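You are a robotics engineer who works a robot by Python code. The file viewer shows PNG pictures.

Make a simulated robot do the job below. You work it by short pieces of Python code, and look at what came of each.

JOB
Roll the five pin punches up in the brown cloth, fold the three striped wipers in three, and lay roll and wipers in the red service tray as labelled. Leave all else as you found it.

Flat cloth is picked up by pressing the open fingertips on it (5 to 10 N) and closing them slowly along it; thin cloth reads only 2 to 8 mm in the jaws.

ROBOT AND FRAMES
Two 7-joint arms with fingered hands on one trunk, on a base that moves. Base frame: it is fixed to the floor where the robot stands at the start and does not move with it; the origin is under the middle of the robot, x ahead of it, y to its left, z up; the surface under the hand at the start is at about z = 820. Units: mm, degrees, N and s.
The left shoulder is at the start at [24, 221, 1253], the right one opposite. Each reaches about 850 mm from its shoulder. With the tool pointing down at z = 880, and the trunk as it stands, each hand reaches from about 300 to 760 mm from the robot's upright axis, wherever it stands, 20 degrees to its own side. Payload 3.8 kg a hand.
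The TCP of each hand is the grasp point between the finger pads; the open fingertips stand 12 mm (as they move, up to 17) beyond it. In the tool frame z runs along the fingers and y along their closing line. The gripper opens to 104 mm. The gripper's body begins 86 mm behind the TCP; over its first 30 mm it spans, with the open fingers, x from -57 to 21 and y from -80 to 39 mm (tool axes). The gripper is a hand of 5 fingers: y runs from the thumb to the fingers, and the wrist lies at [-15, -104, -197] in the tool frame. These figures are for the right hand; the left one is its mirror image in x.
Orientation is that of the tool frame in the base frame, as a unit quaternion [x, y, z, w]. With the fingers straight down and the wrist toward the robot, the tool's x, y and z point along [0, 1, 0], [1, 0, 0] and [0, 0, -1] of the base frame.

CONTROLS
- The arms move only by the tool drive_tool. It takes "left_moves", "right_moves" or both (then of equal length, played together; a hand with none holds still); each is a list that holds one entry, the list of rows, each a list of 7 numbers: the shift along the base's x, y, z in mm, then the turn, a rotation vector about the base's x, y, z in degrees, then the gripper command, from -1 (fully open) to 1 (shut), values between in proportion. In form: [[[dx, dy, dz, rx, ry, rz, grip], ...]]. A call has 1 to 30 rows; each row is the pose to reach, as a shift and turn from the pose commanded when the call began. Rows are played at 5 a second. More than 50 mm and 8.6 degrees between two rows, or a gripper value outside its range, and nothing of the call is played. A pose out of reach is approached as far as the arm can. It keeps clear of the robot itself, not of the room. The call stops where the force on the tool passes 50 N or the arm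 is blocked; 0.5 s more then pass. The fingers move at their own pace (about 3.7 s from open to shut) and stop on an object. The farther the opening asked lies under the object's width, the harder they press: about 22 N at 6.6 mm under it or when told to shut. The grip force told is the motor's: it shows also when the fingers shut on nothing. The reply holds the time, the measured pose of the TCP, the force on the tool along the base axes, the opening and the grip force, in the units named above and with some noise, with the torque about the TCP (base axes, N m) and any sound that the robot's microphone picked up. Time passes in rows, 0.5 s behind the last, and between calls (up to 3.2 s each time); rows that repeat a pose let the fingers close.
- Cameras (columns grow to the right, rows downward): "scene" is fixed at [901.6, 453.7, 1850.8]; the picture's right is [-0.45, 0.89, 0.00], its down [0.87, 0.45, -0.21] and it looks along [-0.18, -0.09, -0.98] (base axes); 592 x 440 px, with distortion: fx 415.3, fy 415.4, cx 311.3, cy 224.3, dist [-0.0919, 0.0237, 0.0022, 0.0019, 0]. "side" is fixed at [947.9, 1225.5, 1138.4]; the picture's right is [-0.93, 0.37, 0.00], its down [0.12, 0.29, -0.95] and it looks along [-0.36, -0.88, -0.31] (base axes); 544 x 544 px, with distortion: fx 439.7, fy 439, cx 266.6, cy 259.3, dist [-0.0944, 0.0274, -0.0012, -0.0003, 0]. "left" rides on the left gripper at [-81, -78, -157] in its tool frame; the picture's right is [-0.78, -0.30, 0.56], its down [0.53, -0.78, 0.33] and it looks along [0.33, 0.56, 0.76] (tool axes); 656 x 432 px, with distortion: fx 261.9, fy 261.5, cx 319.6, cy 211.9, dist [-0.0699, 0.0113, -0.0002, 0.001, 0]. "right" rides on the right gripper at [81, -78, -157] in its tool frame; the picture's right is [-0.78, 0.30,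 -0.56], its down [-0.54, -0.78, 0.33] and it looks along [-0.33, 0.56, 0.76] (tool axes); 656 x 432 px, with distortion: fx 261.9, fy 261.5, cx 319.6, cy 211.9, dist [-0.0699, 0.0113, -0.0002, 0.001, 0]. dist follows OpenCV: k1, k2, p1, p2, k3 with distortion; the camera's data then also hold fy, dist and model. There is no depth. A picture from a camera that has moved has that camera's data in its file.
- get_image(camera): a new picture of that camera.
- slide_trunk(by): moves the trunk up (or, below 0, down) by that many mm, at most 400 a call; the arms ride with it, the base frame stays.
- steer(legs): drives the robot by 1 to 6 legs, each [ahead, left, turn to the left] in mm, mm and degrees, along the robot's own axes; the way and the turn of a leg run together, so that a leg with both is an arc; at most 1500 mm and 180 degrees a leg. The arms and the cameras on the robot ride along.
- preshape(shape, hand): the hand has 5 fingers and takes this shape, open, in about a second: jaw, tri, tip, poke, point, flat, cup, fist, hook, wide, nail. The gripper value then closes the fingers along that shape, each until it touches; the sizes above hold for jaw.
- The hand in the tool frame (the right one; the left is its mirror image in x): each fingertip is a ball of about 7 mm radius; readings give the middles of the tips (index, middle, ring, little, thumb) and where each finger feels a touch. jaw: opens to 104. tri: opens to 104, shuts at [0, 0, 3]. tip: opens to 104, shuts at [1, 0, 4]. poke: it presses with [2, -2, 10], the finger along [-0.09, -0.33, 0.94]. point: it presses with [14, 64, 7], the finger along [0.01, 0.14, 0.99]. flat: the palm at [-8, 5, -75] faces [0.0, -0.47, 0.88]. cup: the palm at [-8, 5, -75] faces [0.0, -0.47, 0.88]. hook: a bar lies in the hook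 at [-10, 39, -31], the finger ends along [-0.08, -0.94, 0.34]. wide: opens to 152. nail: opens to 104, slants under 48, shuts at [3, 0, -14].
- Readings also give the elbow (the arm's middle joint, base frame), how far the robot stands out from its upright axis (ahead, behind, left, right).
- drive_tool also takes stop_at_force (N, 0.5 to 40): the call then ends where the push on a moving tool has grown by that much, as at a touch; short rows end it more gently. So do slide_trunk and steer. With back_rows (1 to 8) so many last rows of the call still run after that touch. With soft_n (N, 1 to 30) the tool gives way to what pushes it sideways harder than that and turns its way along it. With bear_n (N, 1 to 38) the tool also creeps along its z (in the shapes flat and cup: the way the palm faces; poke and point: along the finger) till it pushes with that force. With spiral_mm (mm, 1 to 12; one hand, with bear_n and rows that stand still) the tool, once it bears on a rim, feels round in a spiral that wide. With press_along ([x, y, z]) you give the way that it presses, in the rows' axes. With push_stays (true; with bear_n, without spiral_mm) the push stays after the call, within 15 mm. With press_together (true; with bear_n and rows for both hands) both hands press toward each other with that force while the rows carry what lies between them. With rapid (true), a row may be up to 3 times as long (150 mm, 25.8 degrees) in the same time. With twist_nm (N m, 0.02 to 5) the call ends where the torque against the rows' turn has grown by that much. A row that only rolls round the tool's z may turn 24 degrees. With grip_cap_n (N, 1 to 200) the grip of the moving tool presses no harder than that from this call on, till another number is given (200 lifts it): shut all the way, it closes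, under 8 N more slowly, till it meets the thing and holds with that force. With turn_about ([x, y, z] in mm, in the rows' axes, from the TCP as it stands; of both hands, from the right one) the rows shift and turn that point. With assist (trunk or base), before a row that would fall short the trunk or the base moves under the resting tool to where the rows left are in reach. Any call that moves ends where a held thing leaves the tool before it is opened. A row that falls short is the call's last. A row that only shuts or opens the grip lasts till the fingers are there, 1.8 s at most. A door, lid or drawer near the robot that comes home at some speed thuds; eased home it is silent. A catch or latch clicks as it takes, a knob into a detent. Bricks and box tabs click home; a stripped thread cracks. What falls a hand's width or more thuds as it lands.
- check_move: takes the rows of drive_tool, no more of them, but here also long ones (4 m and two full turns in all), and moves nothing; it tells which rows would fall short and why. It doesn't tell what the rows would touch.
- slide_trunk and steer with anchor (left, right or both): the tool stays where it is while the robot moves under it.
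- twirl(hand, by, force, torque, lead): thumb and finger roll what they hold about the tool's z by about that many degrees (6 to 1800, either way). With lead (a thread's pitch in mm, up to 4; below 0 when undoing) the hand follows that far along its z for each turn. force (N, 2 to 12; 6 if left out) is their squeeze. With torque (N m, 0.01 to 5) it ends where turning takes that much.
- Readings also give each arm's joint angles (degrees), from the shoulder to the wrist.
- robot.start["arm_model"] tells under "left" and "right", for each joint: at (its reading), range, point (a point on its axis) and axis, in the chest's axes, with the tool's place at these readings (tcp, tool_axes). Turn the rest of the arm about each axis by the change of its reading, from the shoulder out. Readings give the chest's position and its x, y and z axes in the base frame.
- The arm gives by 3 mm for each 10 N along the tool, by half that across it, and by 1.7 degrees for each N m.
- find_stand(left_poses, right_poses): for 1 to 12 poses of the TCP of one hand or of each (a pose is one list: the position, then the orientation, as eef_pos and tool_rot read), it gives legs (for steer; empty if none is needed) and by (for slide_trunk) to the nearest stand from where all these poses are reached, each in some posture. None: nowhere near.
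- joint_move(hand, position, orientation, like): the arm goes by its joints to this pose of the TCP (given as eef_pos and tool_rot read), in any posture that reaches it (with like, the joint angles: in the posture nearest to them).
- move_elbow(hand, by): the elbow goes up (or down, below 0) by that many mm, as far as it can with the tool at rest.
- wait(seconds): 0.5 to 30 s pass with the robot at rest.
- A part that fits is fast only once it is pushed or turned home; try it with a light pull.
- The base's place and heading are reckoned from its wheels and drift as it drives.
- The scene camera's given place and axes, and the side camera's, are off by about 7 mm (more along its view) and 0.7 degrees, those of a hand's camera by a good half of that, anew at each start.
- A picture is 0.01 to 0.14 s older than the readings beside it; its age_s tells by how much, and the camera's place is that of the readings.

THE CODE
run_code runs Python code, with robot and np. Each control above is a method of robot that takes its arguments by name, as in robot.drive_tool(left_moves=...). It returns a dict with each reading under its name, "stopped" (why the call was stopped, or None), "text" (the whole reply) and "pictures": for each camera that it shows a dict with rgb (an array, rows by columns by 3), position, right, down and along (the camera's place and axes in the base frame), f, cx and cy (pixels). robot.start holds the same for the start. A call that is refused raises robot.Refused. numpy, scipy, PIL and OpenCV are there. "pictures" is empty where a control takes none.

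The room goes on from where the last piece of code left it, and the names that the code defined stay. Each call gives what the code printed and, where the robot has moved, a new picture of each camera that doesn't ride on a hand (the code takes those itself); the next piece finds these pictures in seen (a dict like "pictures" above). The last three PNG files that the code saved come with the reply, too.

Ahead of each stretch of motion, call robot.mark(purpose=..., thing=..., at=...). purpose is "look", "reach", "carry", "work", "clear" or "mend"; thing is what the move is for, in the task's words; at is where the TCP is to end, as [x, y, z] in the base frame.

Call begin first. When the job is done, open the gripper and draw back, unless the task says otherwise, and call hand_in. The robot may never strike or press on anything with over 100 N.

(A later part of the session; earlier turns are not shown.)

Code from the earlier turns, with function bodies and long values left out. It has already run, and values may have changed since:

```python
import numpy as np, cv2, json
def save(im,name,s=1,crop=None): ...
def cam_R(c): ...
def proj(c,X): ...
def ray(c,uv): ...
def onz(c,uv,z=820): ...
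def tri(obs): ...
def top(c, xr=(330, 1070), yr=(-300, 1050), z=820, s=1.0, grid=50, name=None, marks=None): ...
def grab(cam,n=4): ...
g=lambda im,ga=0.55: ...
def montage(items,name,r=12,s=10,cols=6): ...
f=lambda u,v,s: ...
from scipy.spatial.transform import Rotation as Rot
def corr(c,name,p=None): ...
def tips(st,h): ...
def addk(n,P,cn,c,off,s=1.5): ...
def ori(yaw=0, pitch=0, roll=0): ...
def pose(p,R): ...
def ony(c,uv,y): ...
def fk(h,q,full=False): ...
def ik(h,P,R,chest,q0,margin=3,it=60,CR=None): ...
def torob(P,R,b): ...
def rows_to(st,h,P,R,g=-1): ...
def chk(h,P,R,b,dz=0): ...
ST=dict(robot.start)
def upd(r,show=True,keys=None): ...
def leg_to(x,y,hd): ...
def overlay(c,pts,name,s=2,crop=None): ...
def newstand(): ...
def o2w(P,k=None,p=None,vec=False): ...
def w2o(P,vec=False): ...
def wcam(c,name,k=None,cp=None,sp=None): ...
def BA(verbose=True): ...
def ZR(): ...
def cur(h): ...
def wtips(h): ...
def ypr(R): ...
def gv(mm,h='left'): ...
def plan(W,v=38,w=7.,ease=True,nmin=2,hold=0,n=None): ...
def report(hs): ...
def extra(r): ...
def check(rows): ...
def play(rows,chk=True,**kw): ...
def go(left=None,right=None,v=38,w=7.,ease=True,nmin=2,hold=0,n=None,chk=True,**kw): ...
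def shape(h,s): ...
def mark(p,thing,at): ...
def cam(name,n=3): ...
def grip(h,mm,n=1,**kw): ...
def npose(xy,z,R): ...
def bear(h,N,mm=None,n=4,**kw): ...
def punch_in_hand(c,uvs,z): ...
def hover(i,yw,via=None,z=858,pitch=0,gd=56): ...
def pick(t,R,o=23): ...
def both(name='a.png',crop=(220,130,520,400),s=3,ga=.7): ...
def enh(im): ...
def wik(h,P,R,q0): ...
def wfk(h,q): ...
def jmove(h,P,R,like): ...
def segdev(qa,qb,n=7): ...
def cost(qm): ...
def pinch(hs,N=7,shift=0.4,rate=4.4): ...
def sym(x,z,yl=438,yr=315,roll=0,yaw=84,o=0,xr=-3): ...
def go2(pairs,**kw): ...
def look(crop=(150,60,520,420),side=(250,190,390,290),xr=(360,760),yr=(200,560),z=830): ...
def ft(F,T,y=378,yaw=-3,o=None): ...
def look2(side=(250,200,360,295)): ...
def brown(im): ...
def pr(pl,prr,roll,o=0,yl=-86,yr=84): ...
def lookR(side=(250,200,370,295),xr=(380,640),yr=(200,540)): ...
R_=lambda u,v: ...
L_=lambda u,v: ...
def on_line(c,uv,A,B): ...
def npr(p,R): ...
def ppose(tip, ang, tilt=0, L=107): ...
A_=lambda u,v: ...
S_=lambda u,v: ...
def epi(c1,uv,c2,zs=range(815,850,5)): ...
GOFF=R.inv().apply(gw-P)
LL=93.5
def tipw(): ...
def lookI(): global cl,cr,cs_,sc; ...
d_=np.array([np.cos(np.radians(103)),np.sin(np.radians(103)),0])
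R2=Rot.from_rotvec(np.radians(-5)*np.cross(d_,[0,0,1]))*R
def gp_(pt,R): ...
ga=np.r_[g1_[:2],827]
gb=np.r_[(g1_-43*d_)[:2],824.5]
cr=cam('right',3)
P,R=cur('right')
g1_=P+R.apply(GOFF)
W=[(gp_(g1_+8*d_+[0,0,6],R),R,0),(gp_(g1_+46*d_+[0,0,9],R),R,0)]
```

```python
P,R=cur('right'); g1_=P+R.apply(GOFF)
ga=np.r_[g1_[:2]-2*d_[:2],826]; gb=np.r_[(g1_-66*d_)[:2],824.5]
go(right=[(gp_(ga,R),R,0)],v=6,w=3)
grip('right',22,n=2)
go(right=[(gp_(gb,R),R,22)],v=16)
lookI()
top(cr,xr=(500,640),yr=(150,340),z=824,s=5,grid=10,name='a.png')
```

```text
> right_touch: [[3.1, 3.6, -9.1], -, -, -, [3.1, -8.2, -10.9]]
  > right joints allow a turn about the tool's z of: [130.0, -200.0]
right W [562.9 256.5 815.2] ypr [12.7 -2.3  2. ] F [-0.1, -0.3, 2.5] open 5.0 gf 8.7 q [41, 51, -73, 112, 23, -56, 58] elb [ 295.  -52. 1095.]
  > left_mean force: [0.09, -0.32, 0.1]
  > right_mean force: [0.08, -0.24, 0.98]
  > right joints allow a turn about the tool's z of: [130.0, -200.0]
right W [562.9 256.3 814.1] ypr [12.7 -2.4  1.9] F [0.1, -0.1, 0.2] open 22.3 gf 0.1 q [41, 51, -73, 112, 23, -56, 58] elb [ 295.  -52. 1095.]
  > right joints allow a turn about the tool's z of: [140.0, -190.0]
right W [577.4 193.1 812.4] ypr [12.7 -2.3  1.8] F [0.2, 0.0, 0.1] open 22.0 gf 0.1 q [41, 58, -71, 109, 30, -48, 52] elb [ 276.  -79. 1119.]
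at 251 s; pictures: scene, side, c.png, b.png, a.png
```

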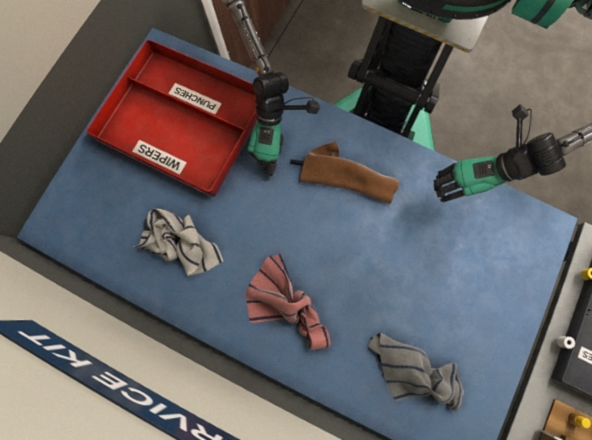

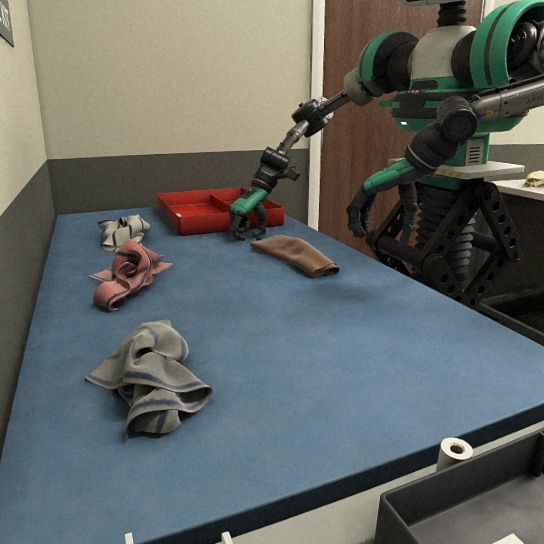

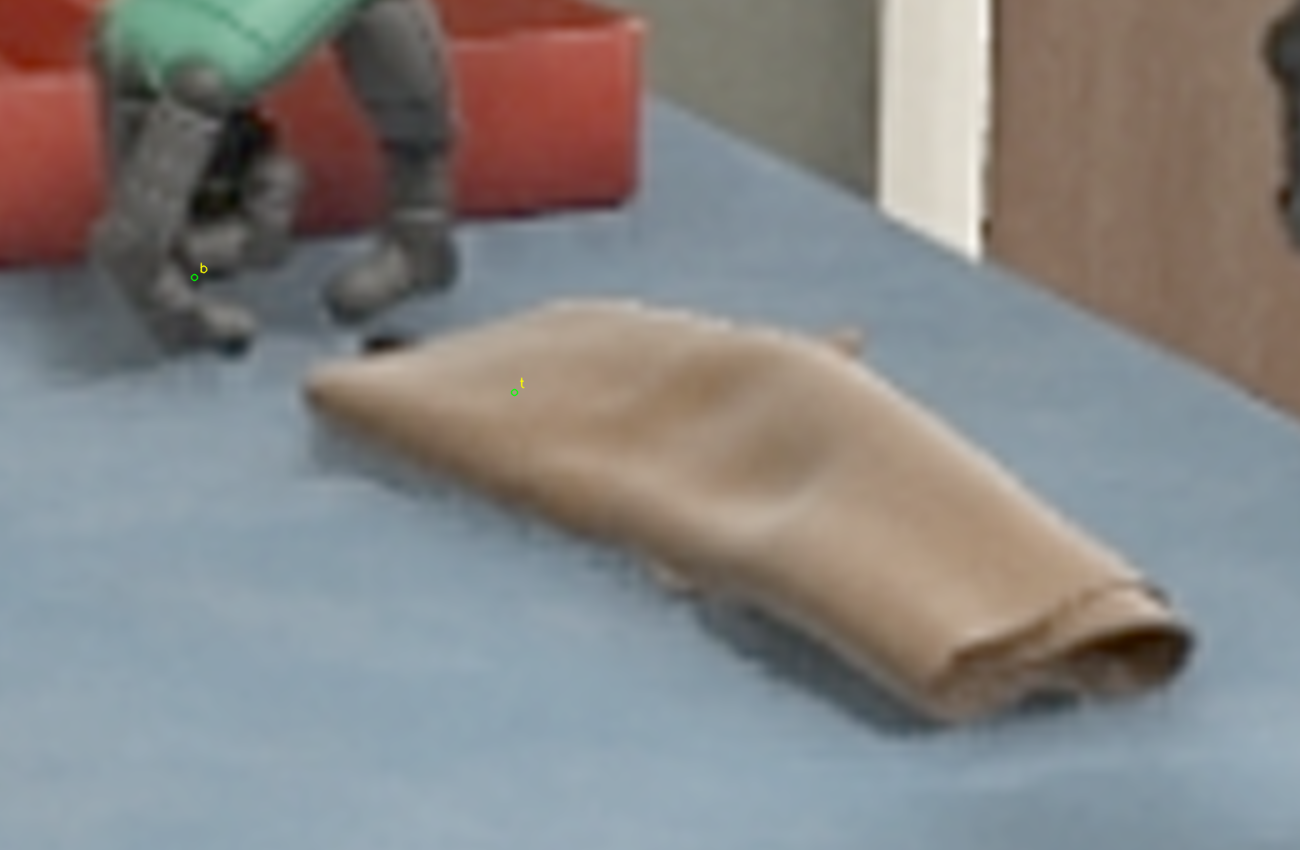

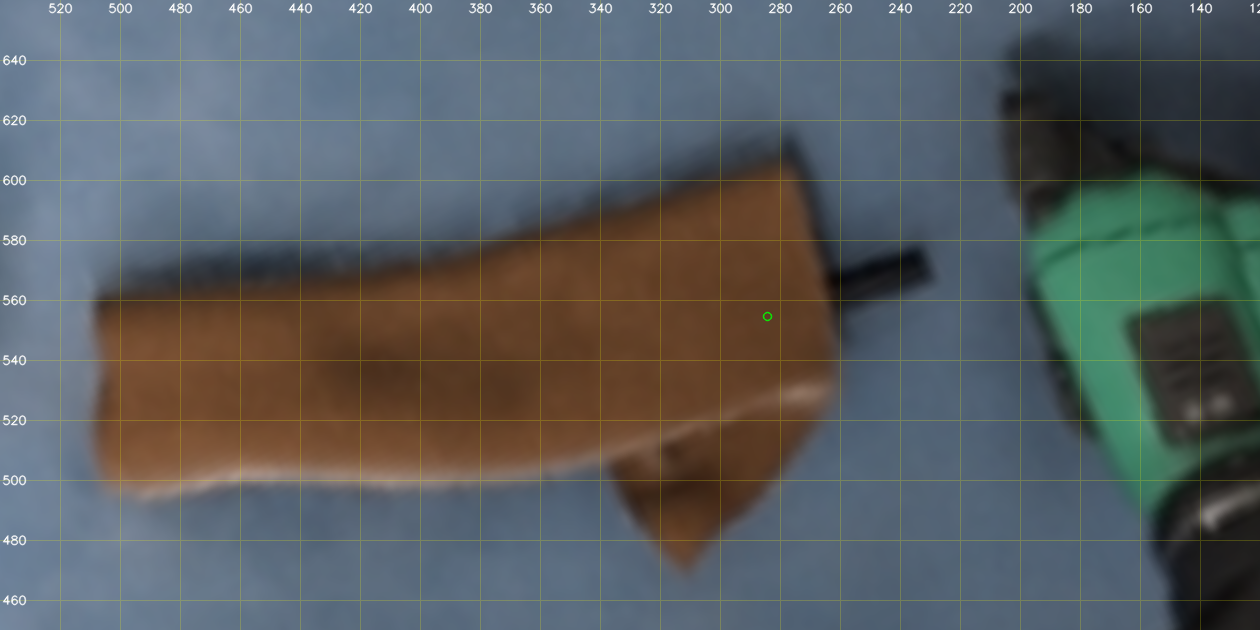

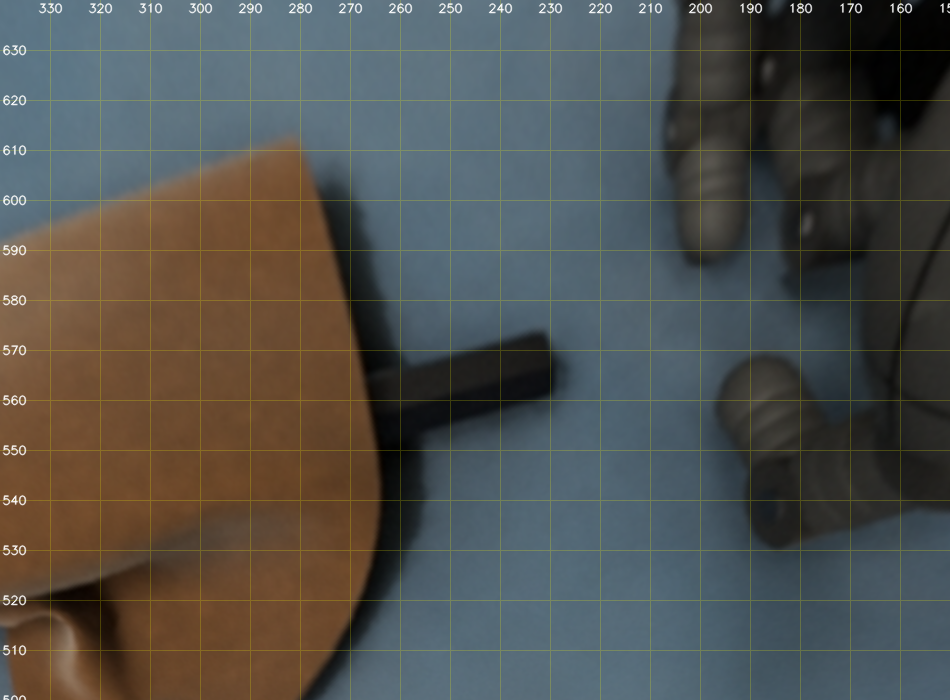

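```python
TH=np.array([2,-22,-13.])
def thp(pt,R): return np.array(pt,float)-R.apply(TH)
Rt=ori(103,30)
e_=np.array([567.5,230,0])
W=[(thp([566,198,850],ori(45,14)),ori(45,14),28),(thp([570,208,846],ori(85,27)),ori(85,27),28),(thp(e_-16*d_+[0,0,831],Rt),Rt,28)]
mark('mend','the pin punch that slid out',W[-1][0])
go(right=W,v=20,w=7,hold=1)
print(ST['right_fingertips']); print(wtips('right'))
lookI()
overlay(dict(cr,rgb=g(cr['rgb'],.6)),{'e':e_+[0,0,823]},'a.png',s=4,crop=(170,110,470,370))
```

```text
> right joints allow a turn about the tool's z of: [70.0, -80.0]
right W [567.  240.3 831.1] ypr [103.1  29.9   0. ] F [0.3, -0.4, 0.1] open 27.0 gf 0.0 q [49, 40, -70, 60, 136, -76, -110] elb [ 340.  -12. 1094.]
[[2.4, 21.5, -12.4], [-9.2, -3.7, -47.0], [-24.9, -7.4, -54.8], [-37.3, -8.9, -62.6], [3.1, -21.2, -15.0]]
[[561.9 251.8 852.6]
 [582.  216.4 870. ]
 [598.9 213.  874.9]
 [612.1 210.8 880.9]
 [569.8 214.4 833.5]]
at 255 s; pictures: scene, side, c.png, b.png, a.png
```

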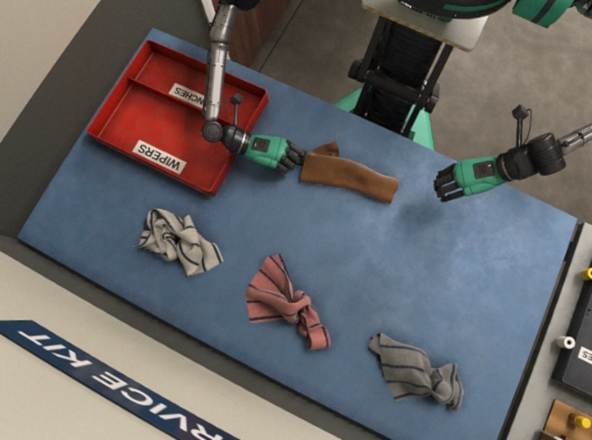

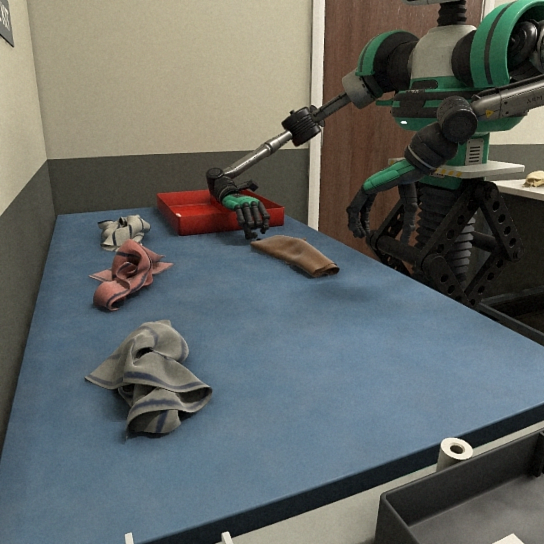

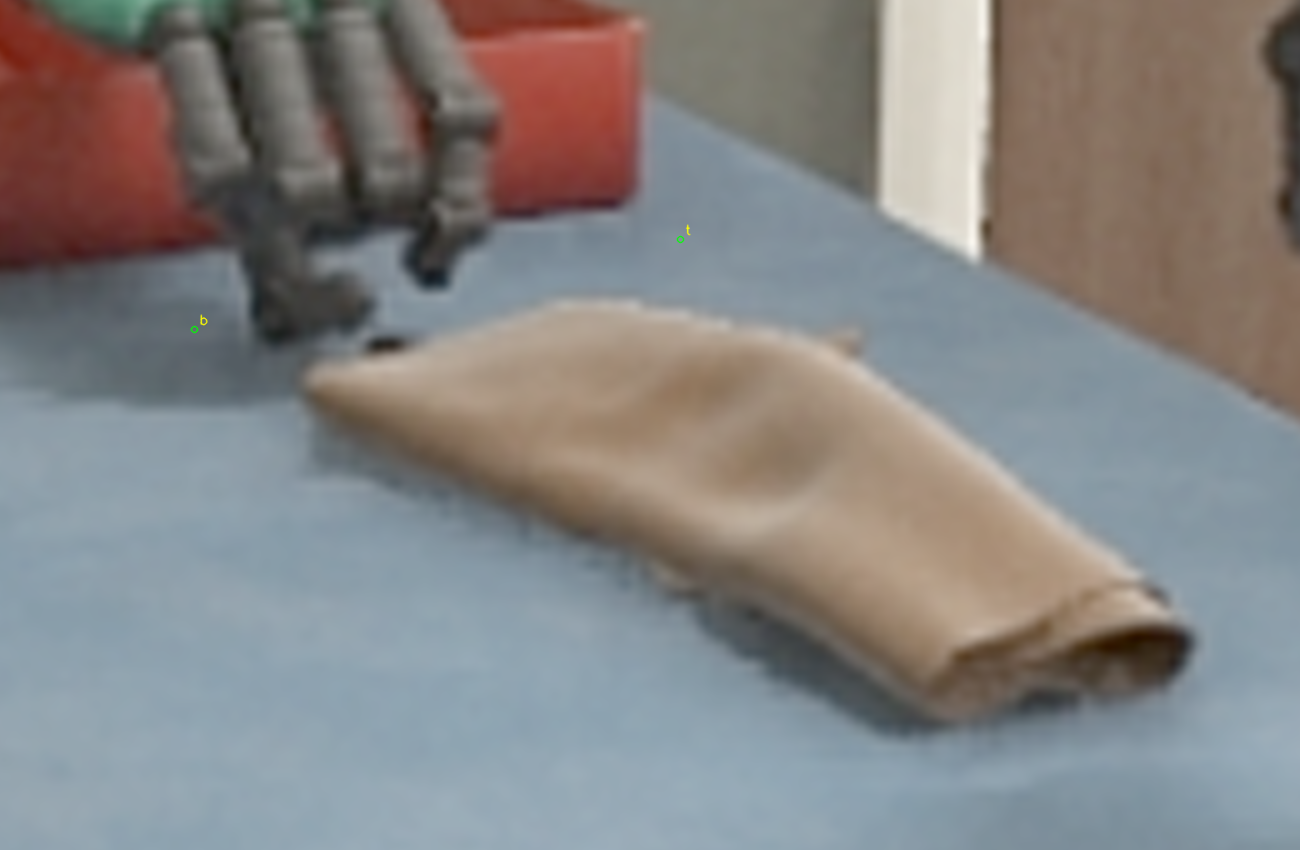

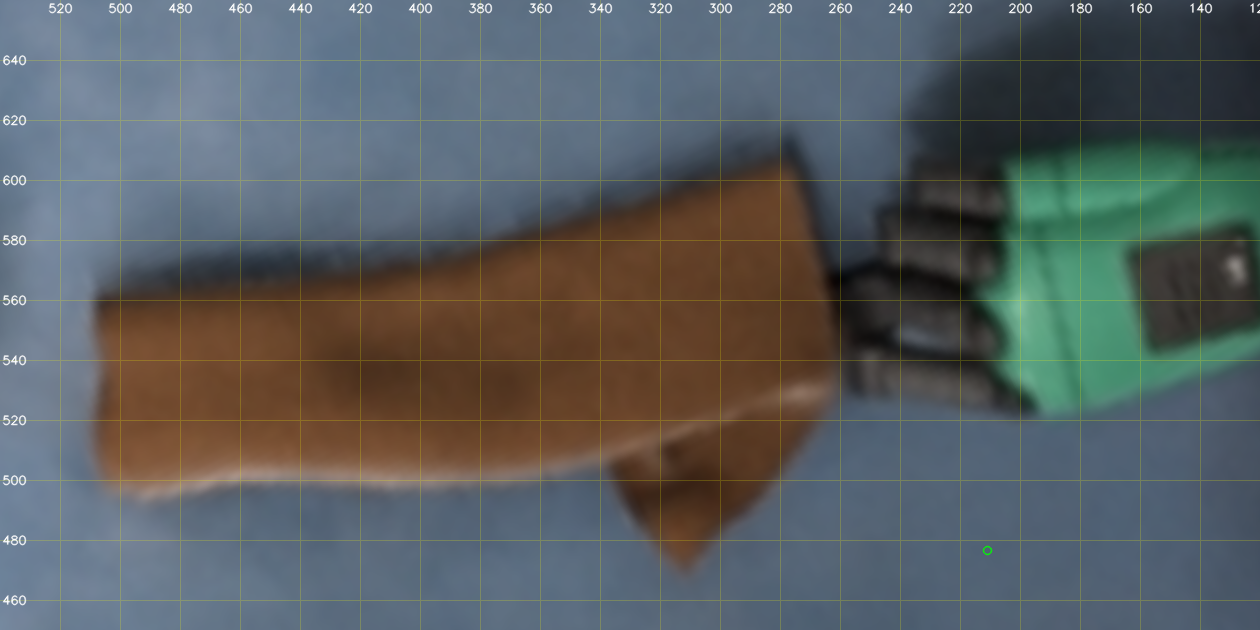

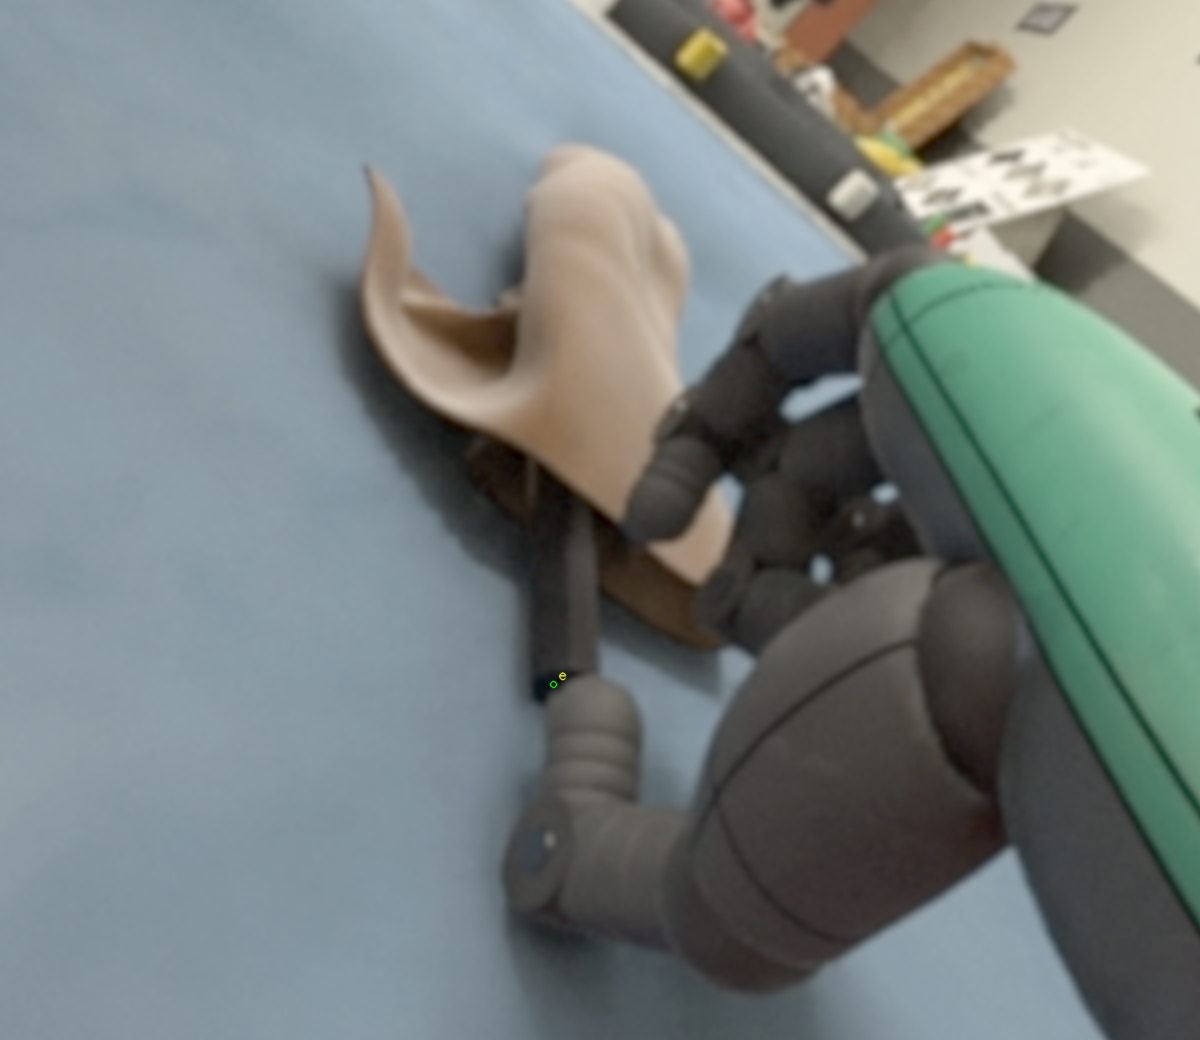

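```python
cr=cam('right',10)
save(g(cr['rgb'],.35),'a.png',16,crop=(275,205,355,290))
for z in (820,823,826): print(z,onz(cr,(170+532/4-.4,110+512/4-.4),z),onz(cr,(170+530/4-.4,110+465/4-.4),z), onz(cr,(170+485/4-.4,110+490/4-.4),z),onz(cr,(170+620/4-.4,110+603/4-.4),z))
```

```text
820 [551.8 278.2 820. ] [546.7 294.6 820. ] [540.4 272.9 820. ] [578.1 271.5 820. ]
823 [550.9 272.9 823. ] [545.9 288.8 823. ] [539.9 267.7 823. ] [576.5 266.4 823. ]
826 [550.  267.5 826. ] [545.2 283.1 826. ] [539.3 262.5 826. ] [574.8 261.2 826. ]
at 255 s; pictures: a.png
```

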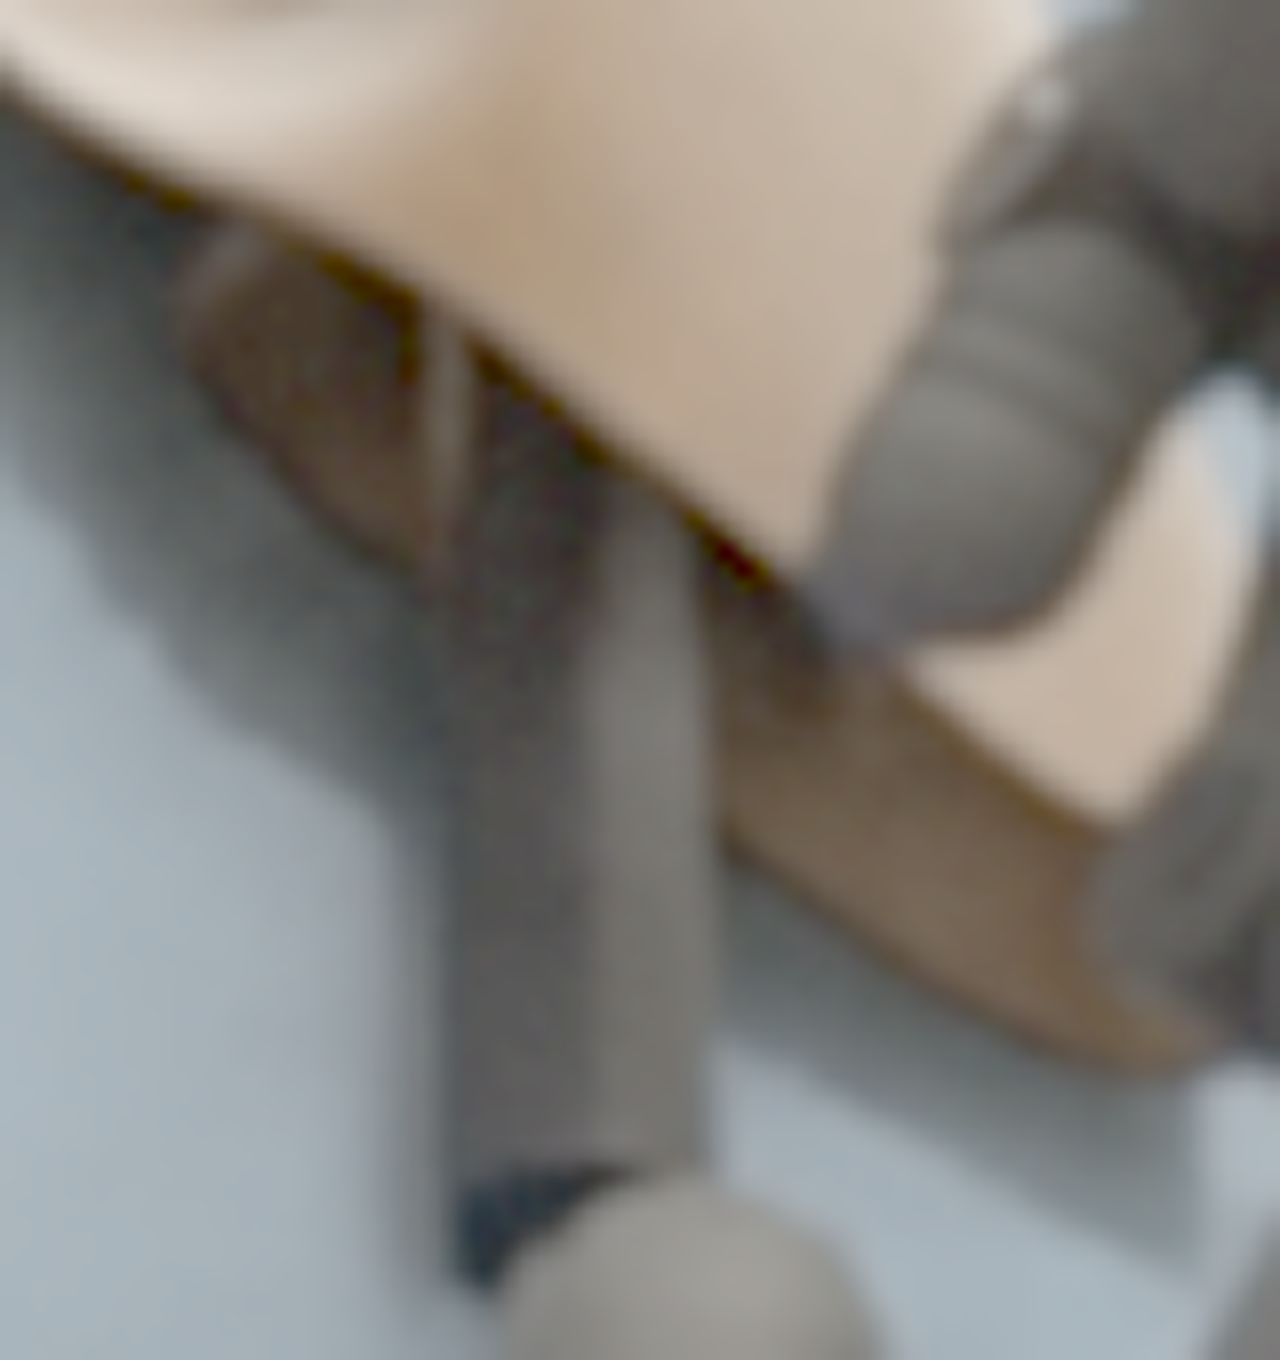

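```python
TH=np.array([3,-23.5,-13.5]); Rt=ori(103,26)
W=[(thp(e_-9*d_+[0,0,829],Rt),Rt,32),(thp(e_+30*d_+[0,0,829.5],Rt),Rt,32),(thp(e_+60*d_+[0,0,831.5],Rt),Rt,32)]
mark('mend','the pin punch that slid out',W[-1][0])
go(right=W,v=7,w=3,hold=1)
print(ST['right_fingertips']); print(wtips('right'))
lookI()
save(g(cr['rgb'],.5),'a.png',4,crop=(170,110,470,370))
```

```text
> right_touch: [-, -, -, -, [-1.4, -18.8, -6.9]]
  > right joints allow a turn about the tool's z of: [50.0, -100.0]
right W [551.7 314.9 829.7] ypr [103.1  26.2  -0. ] F [0.4, -1.8, 0.0] open 31.3 gf 0.1 q [50, 39, -74, 72, 131, -63, -101] elb [ 344.   -5. 1091.]
[[1.8, 22.5, -14.4], [-9.2, -3.7, -47.0], [-24.9, -7.4, -54.8], [-37.3, -8.9, -62.6], [2.4, -24.2, -14.7]]
[[546.8 327.9 852.6]
 [566.  293.5 870.2]
 [582.9 290.4 875.6]
 [596.  288.6 882. ]
 [555.7 286.8 832.2]]
at 258 s; pictures: scene, side, c.png, b.png, a.png
```

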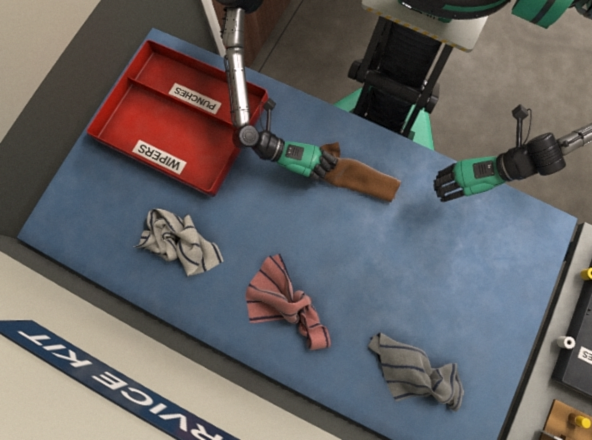

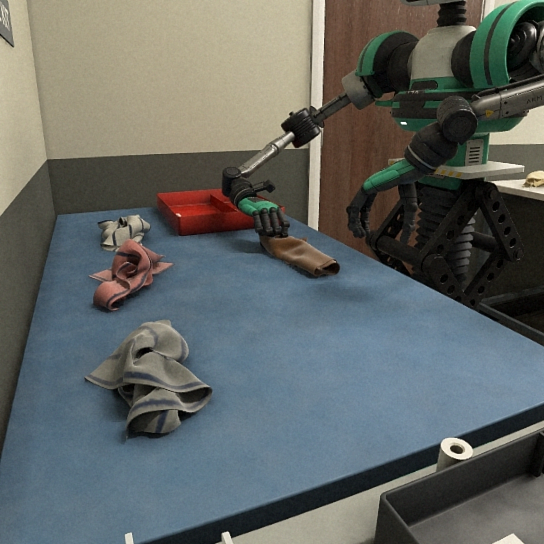

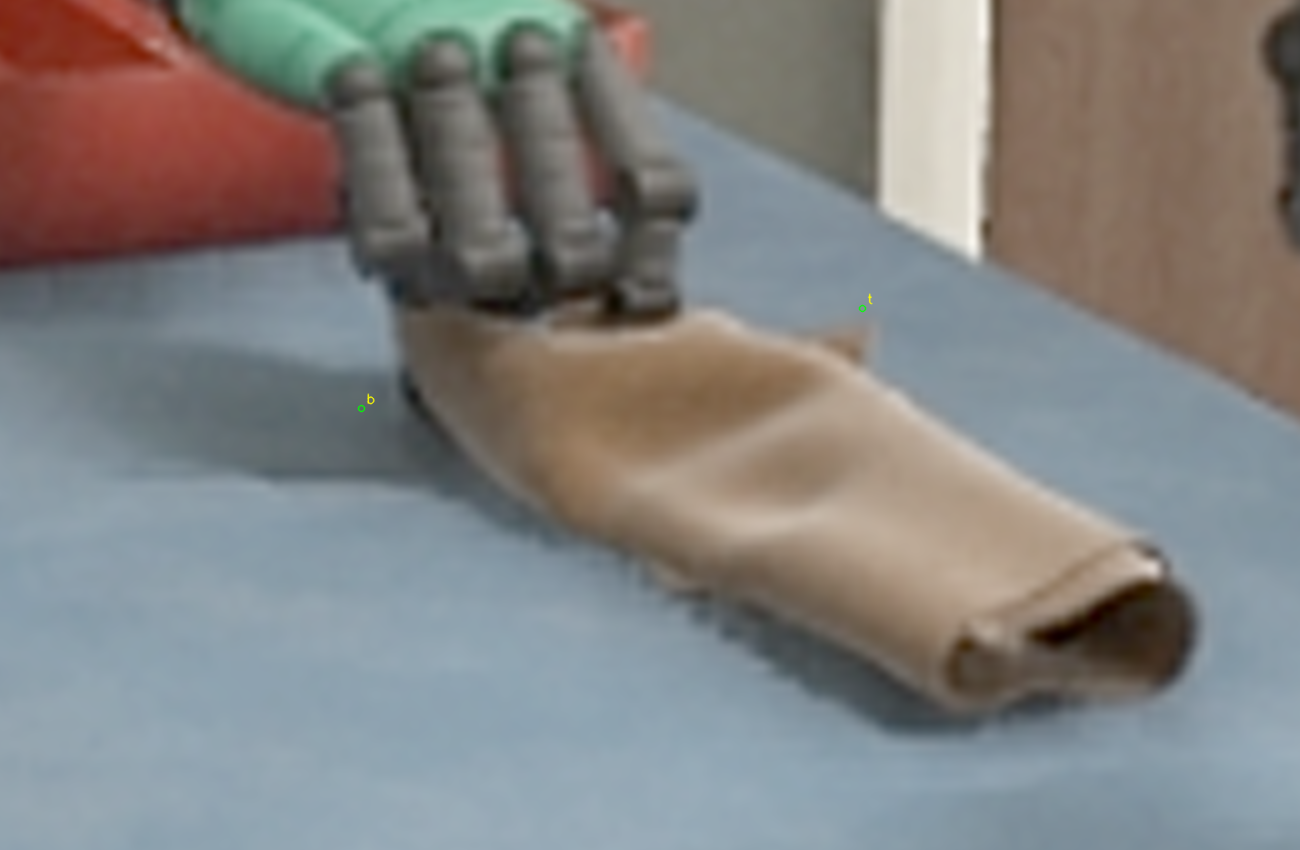

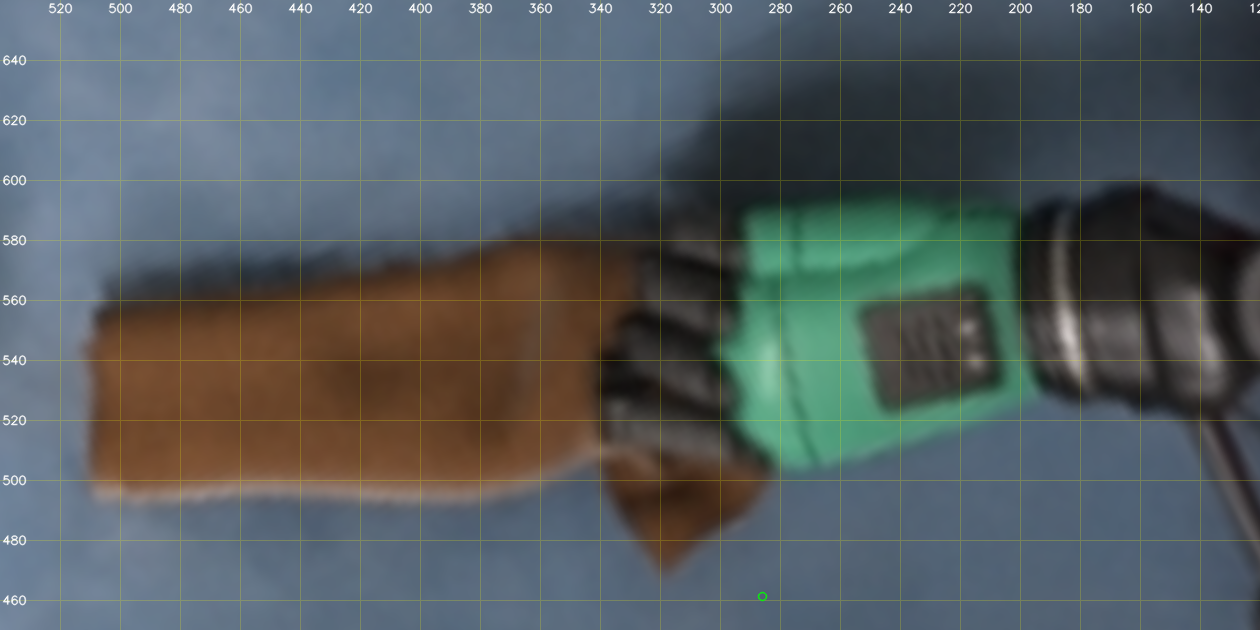

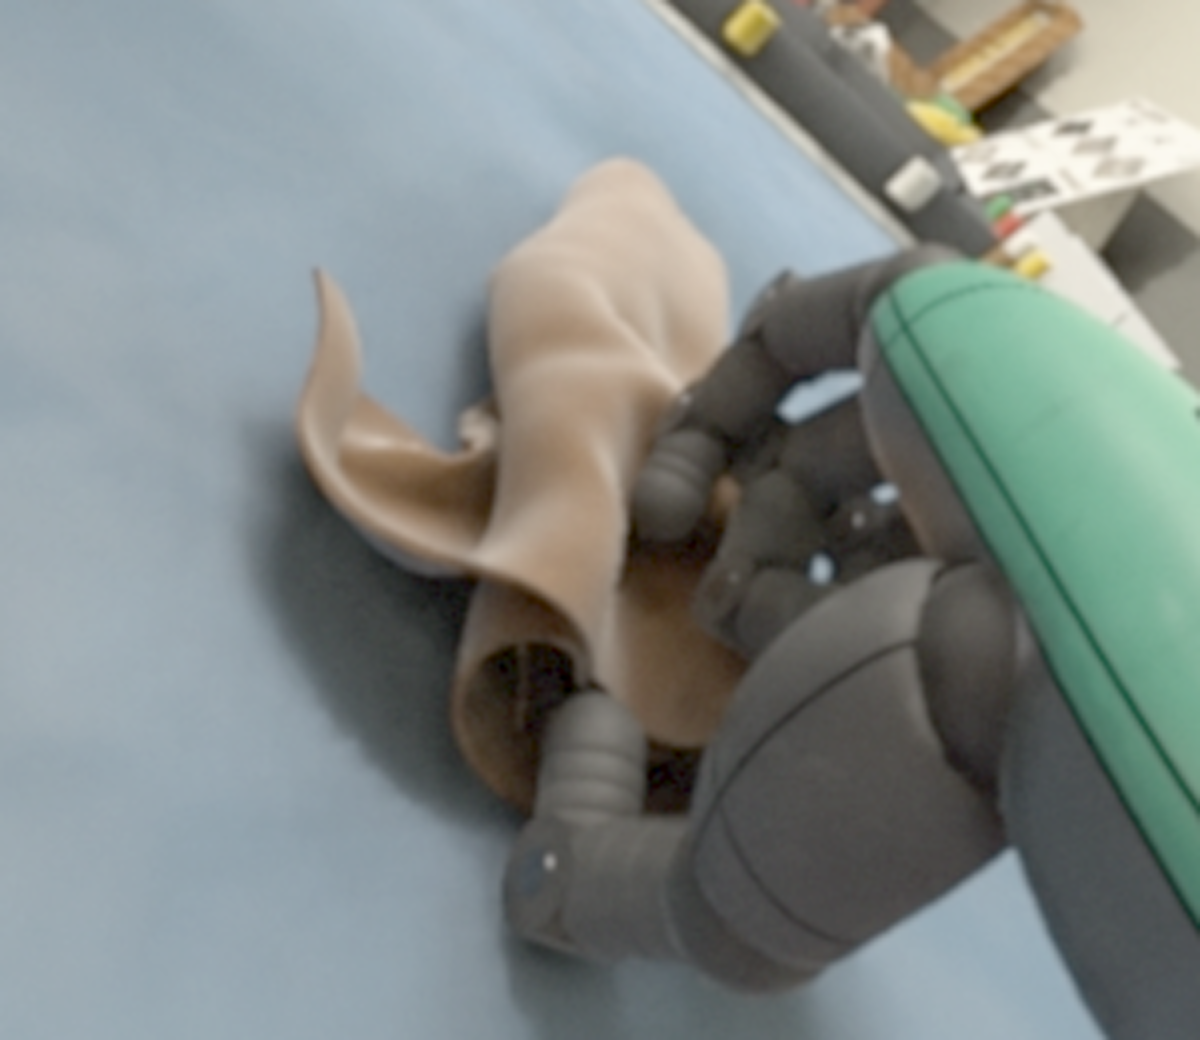

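```python
P,R=cur('right')
mark('clear','brown roll with the pin punches',[560,250,880])
go(right=[(P-34*d_+[0,0,3],R,32),(P-50*d_+[0,0,22],ori(96,26),34),([560,255,885],ori(55,12),50)],v=16,w=7)
a,cs_,sc=lookR(side=(240,190,370,295),xr=(420,700),yr=(160,560))
save(g(a[1]['rgb'],.5),'a.png',3.5,crop=(100,20,460,360))
```

```text
> right joints allow a turn about the tool's z of: [0.0, 0.0]
right W [560.2 255.6 885.6] ypr [54.9 12.1 -0.1] F [0.2, -0.2, 0.1] open 50.0 gf 0.1 q [65, 66, -92, 114, 71, -21, -6] elb [ 288.  -99. 1182.]
at 261 s; pictures: scene, side, c.png, b.png, a.png
```

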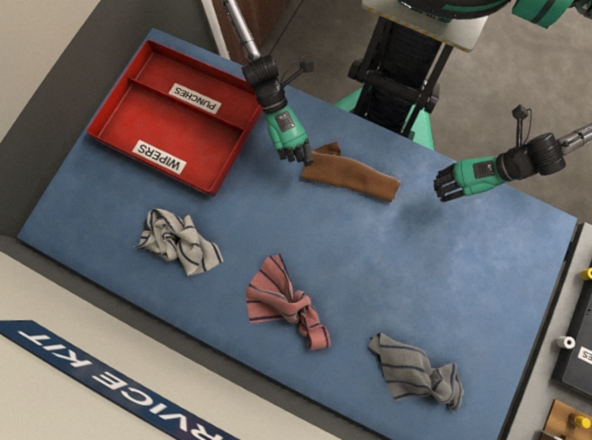

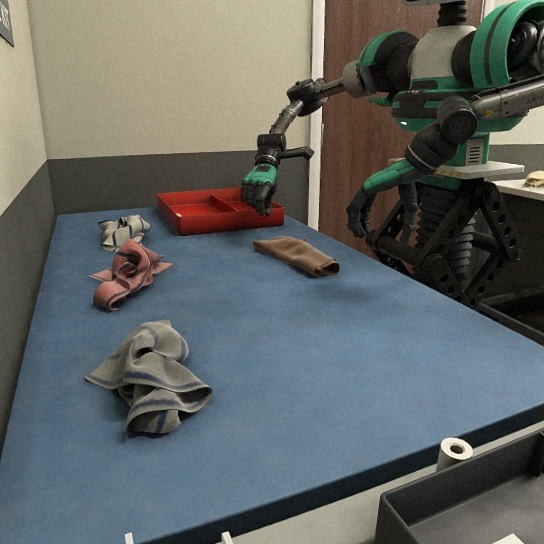

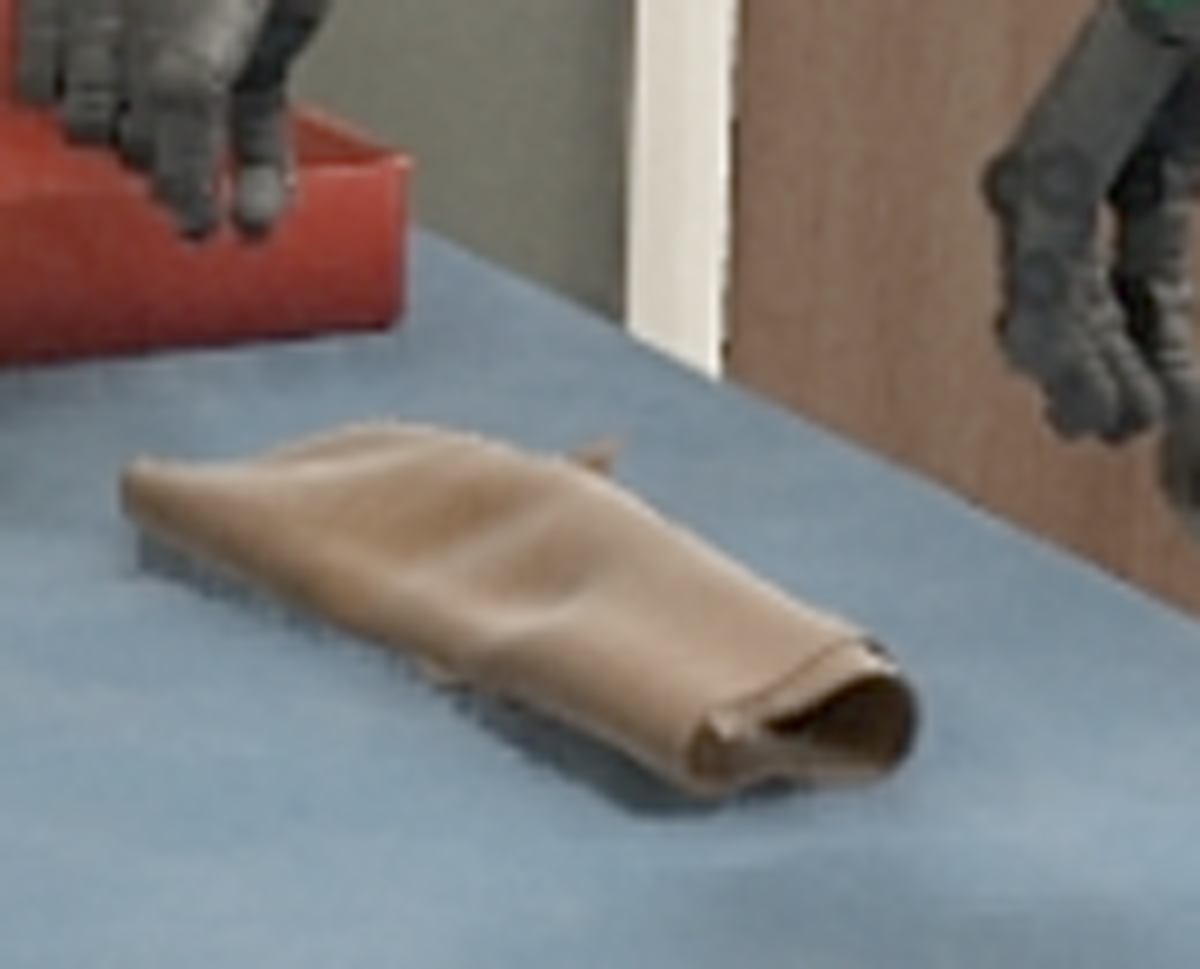

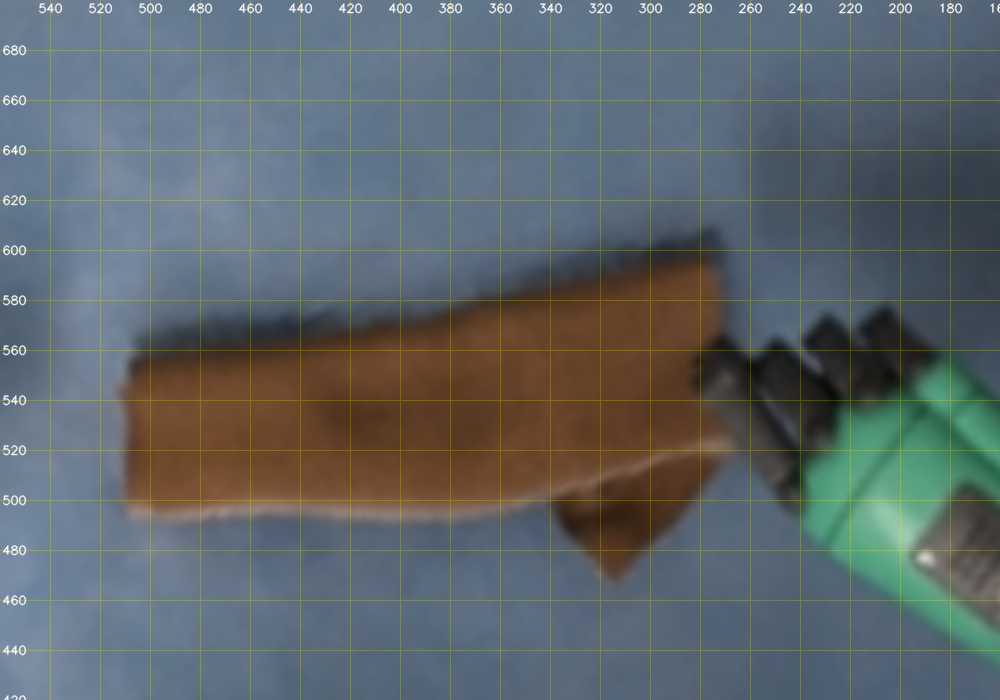

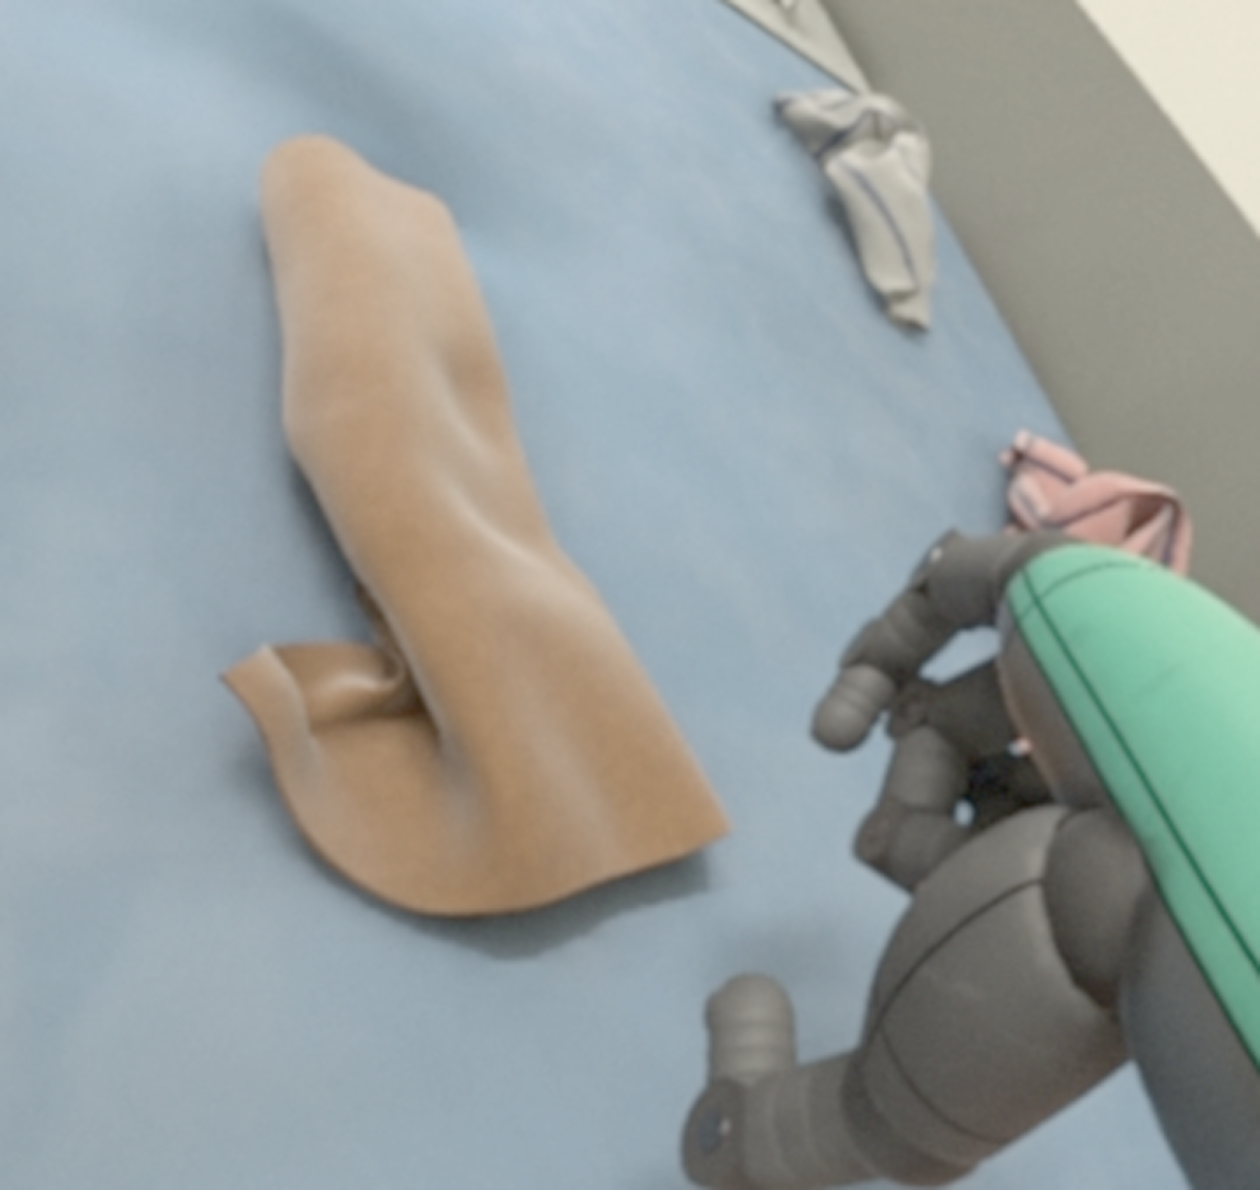

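```python
RgR=ori(15,1.5); RgL=ori(-10,1.5)
PR_=np.array([553,300,0.]); PL_=np.array([526,484,0.])
W={'right':[([558,280,884],ori(32,6),104),(PR_+[0,0,866],RgR,104)],'left':[([505,540,900],ori(-32,1),80),(PL_+[0,0,864],RgL,86)]}
rows=plan(W); print(check(rows))
print([ (j['range']) for j in robot.start['arm_model']['right']['joints']] if 'joints' in robot.start['arm_model']['right'] else robot.start['arm_model']['right'])
```

```text
every row is in reach
{'at': [69.63, 19.39, -68.49, 95.21, -144.96, 89.49, -115.43], 'range': [[-66.0, 170.0], [-23.0, 147.0], [-147.0, 147.0], [2.0, 144.0], [-164.0, 164.0], [-115.0, 115.0], [-172.0, 172.0]], 'point': [[39.8, -152.2, 0.2], [39.8, -221.2, 0.2], [117.3, -250.3, -28.5], [310.4, -292.2, -88.6], [372.7, -204.8, -69.8], [447.5, -3.1, -10.7], [482.4, -3.1, -53.2]], 'axis': [[0.0, -1.0, -0.0001], [-0.3479, 0.0001, -0.9375], [0.8843, -0.332, -0.3282], [0.2095, -0.346, 0.9145], [0.3351, 0.9041, 0.2652], [-0.6989, 0.4273, -0.5735], [0.6347, 0.0013, -0.7727]], 'slides': [False, False, False, False, False, False, False], 'tcp': [560.0, 12.1, -203.4], 'tool_axes': [[-0.0026, 1.0, -0.0005], [0.9991, 0.0026, 0.0419], [0.0419, -0.0004, -0.9991]]}
at 261 s; pictures: scene, side
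```

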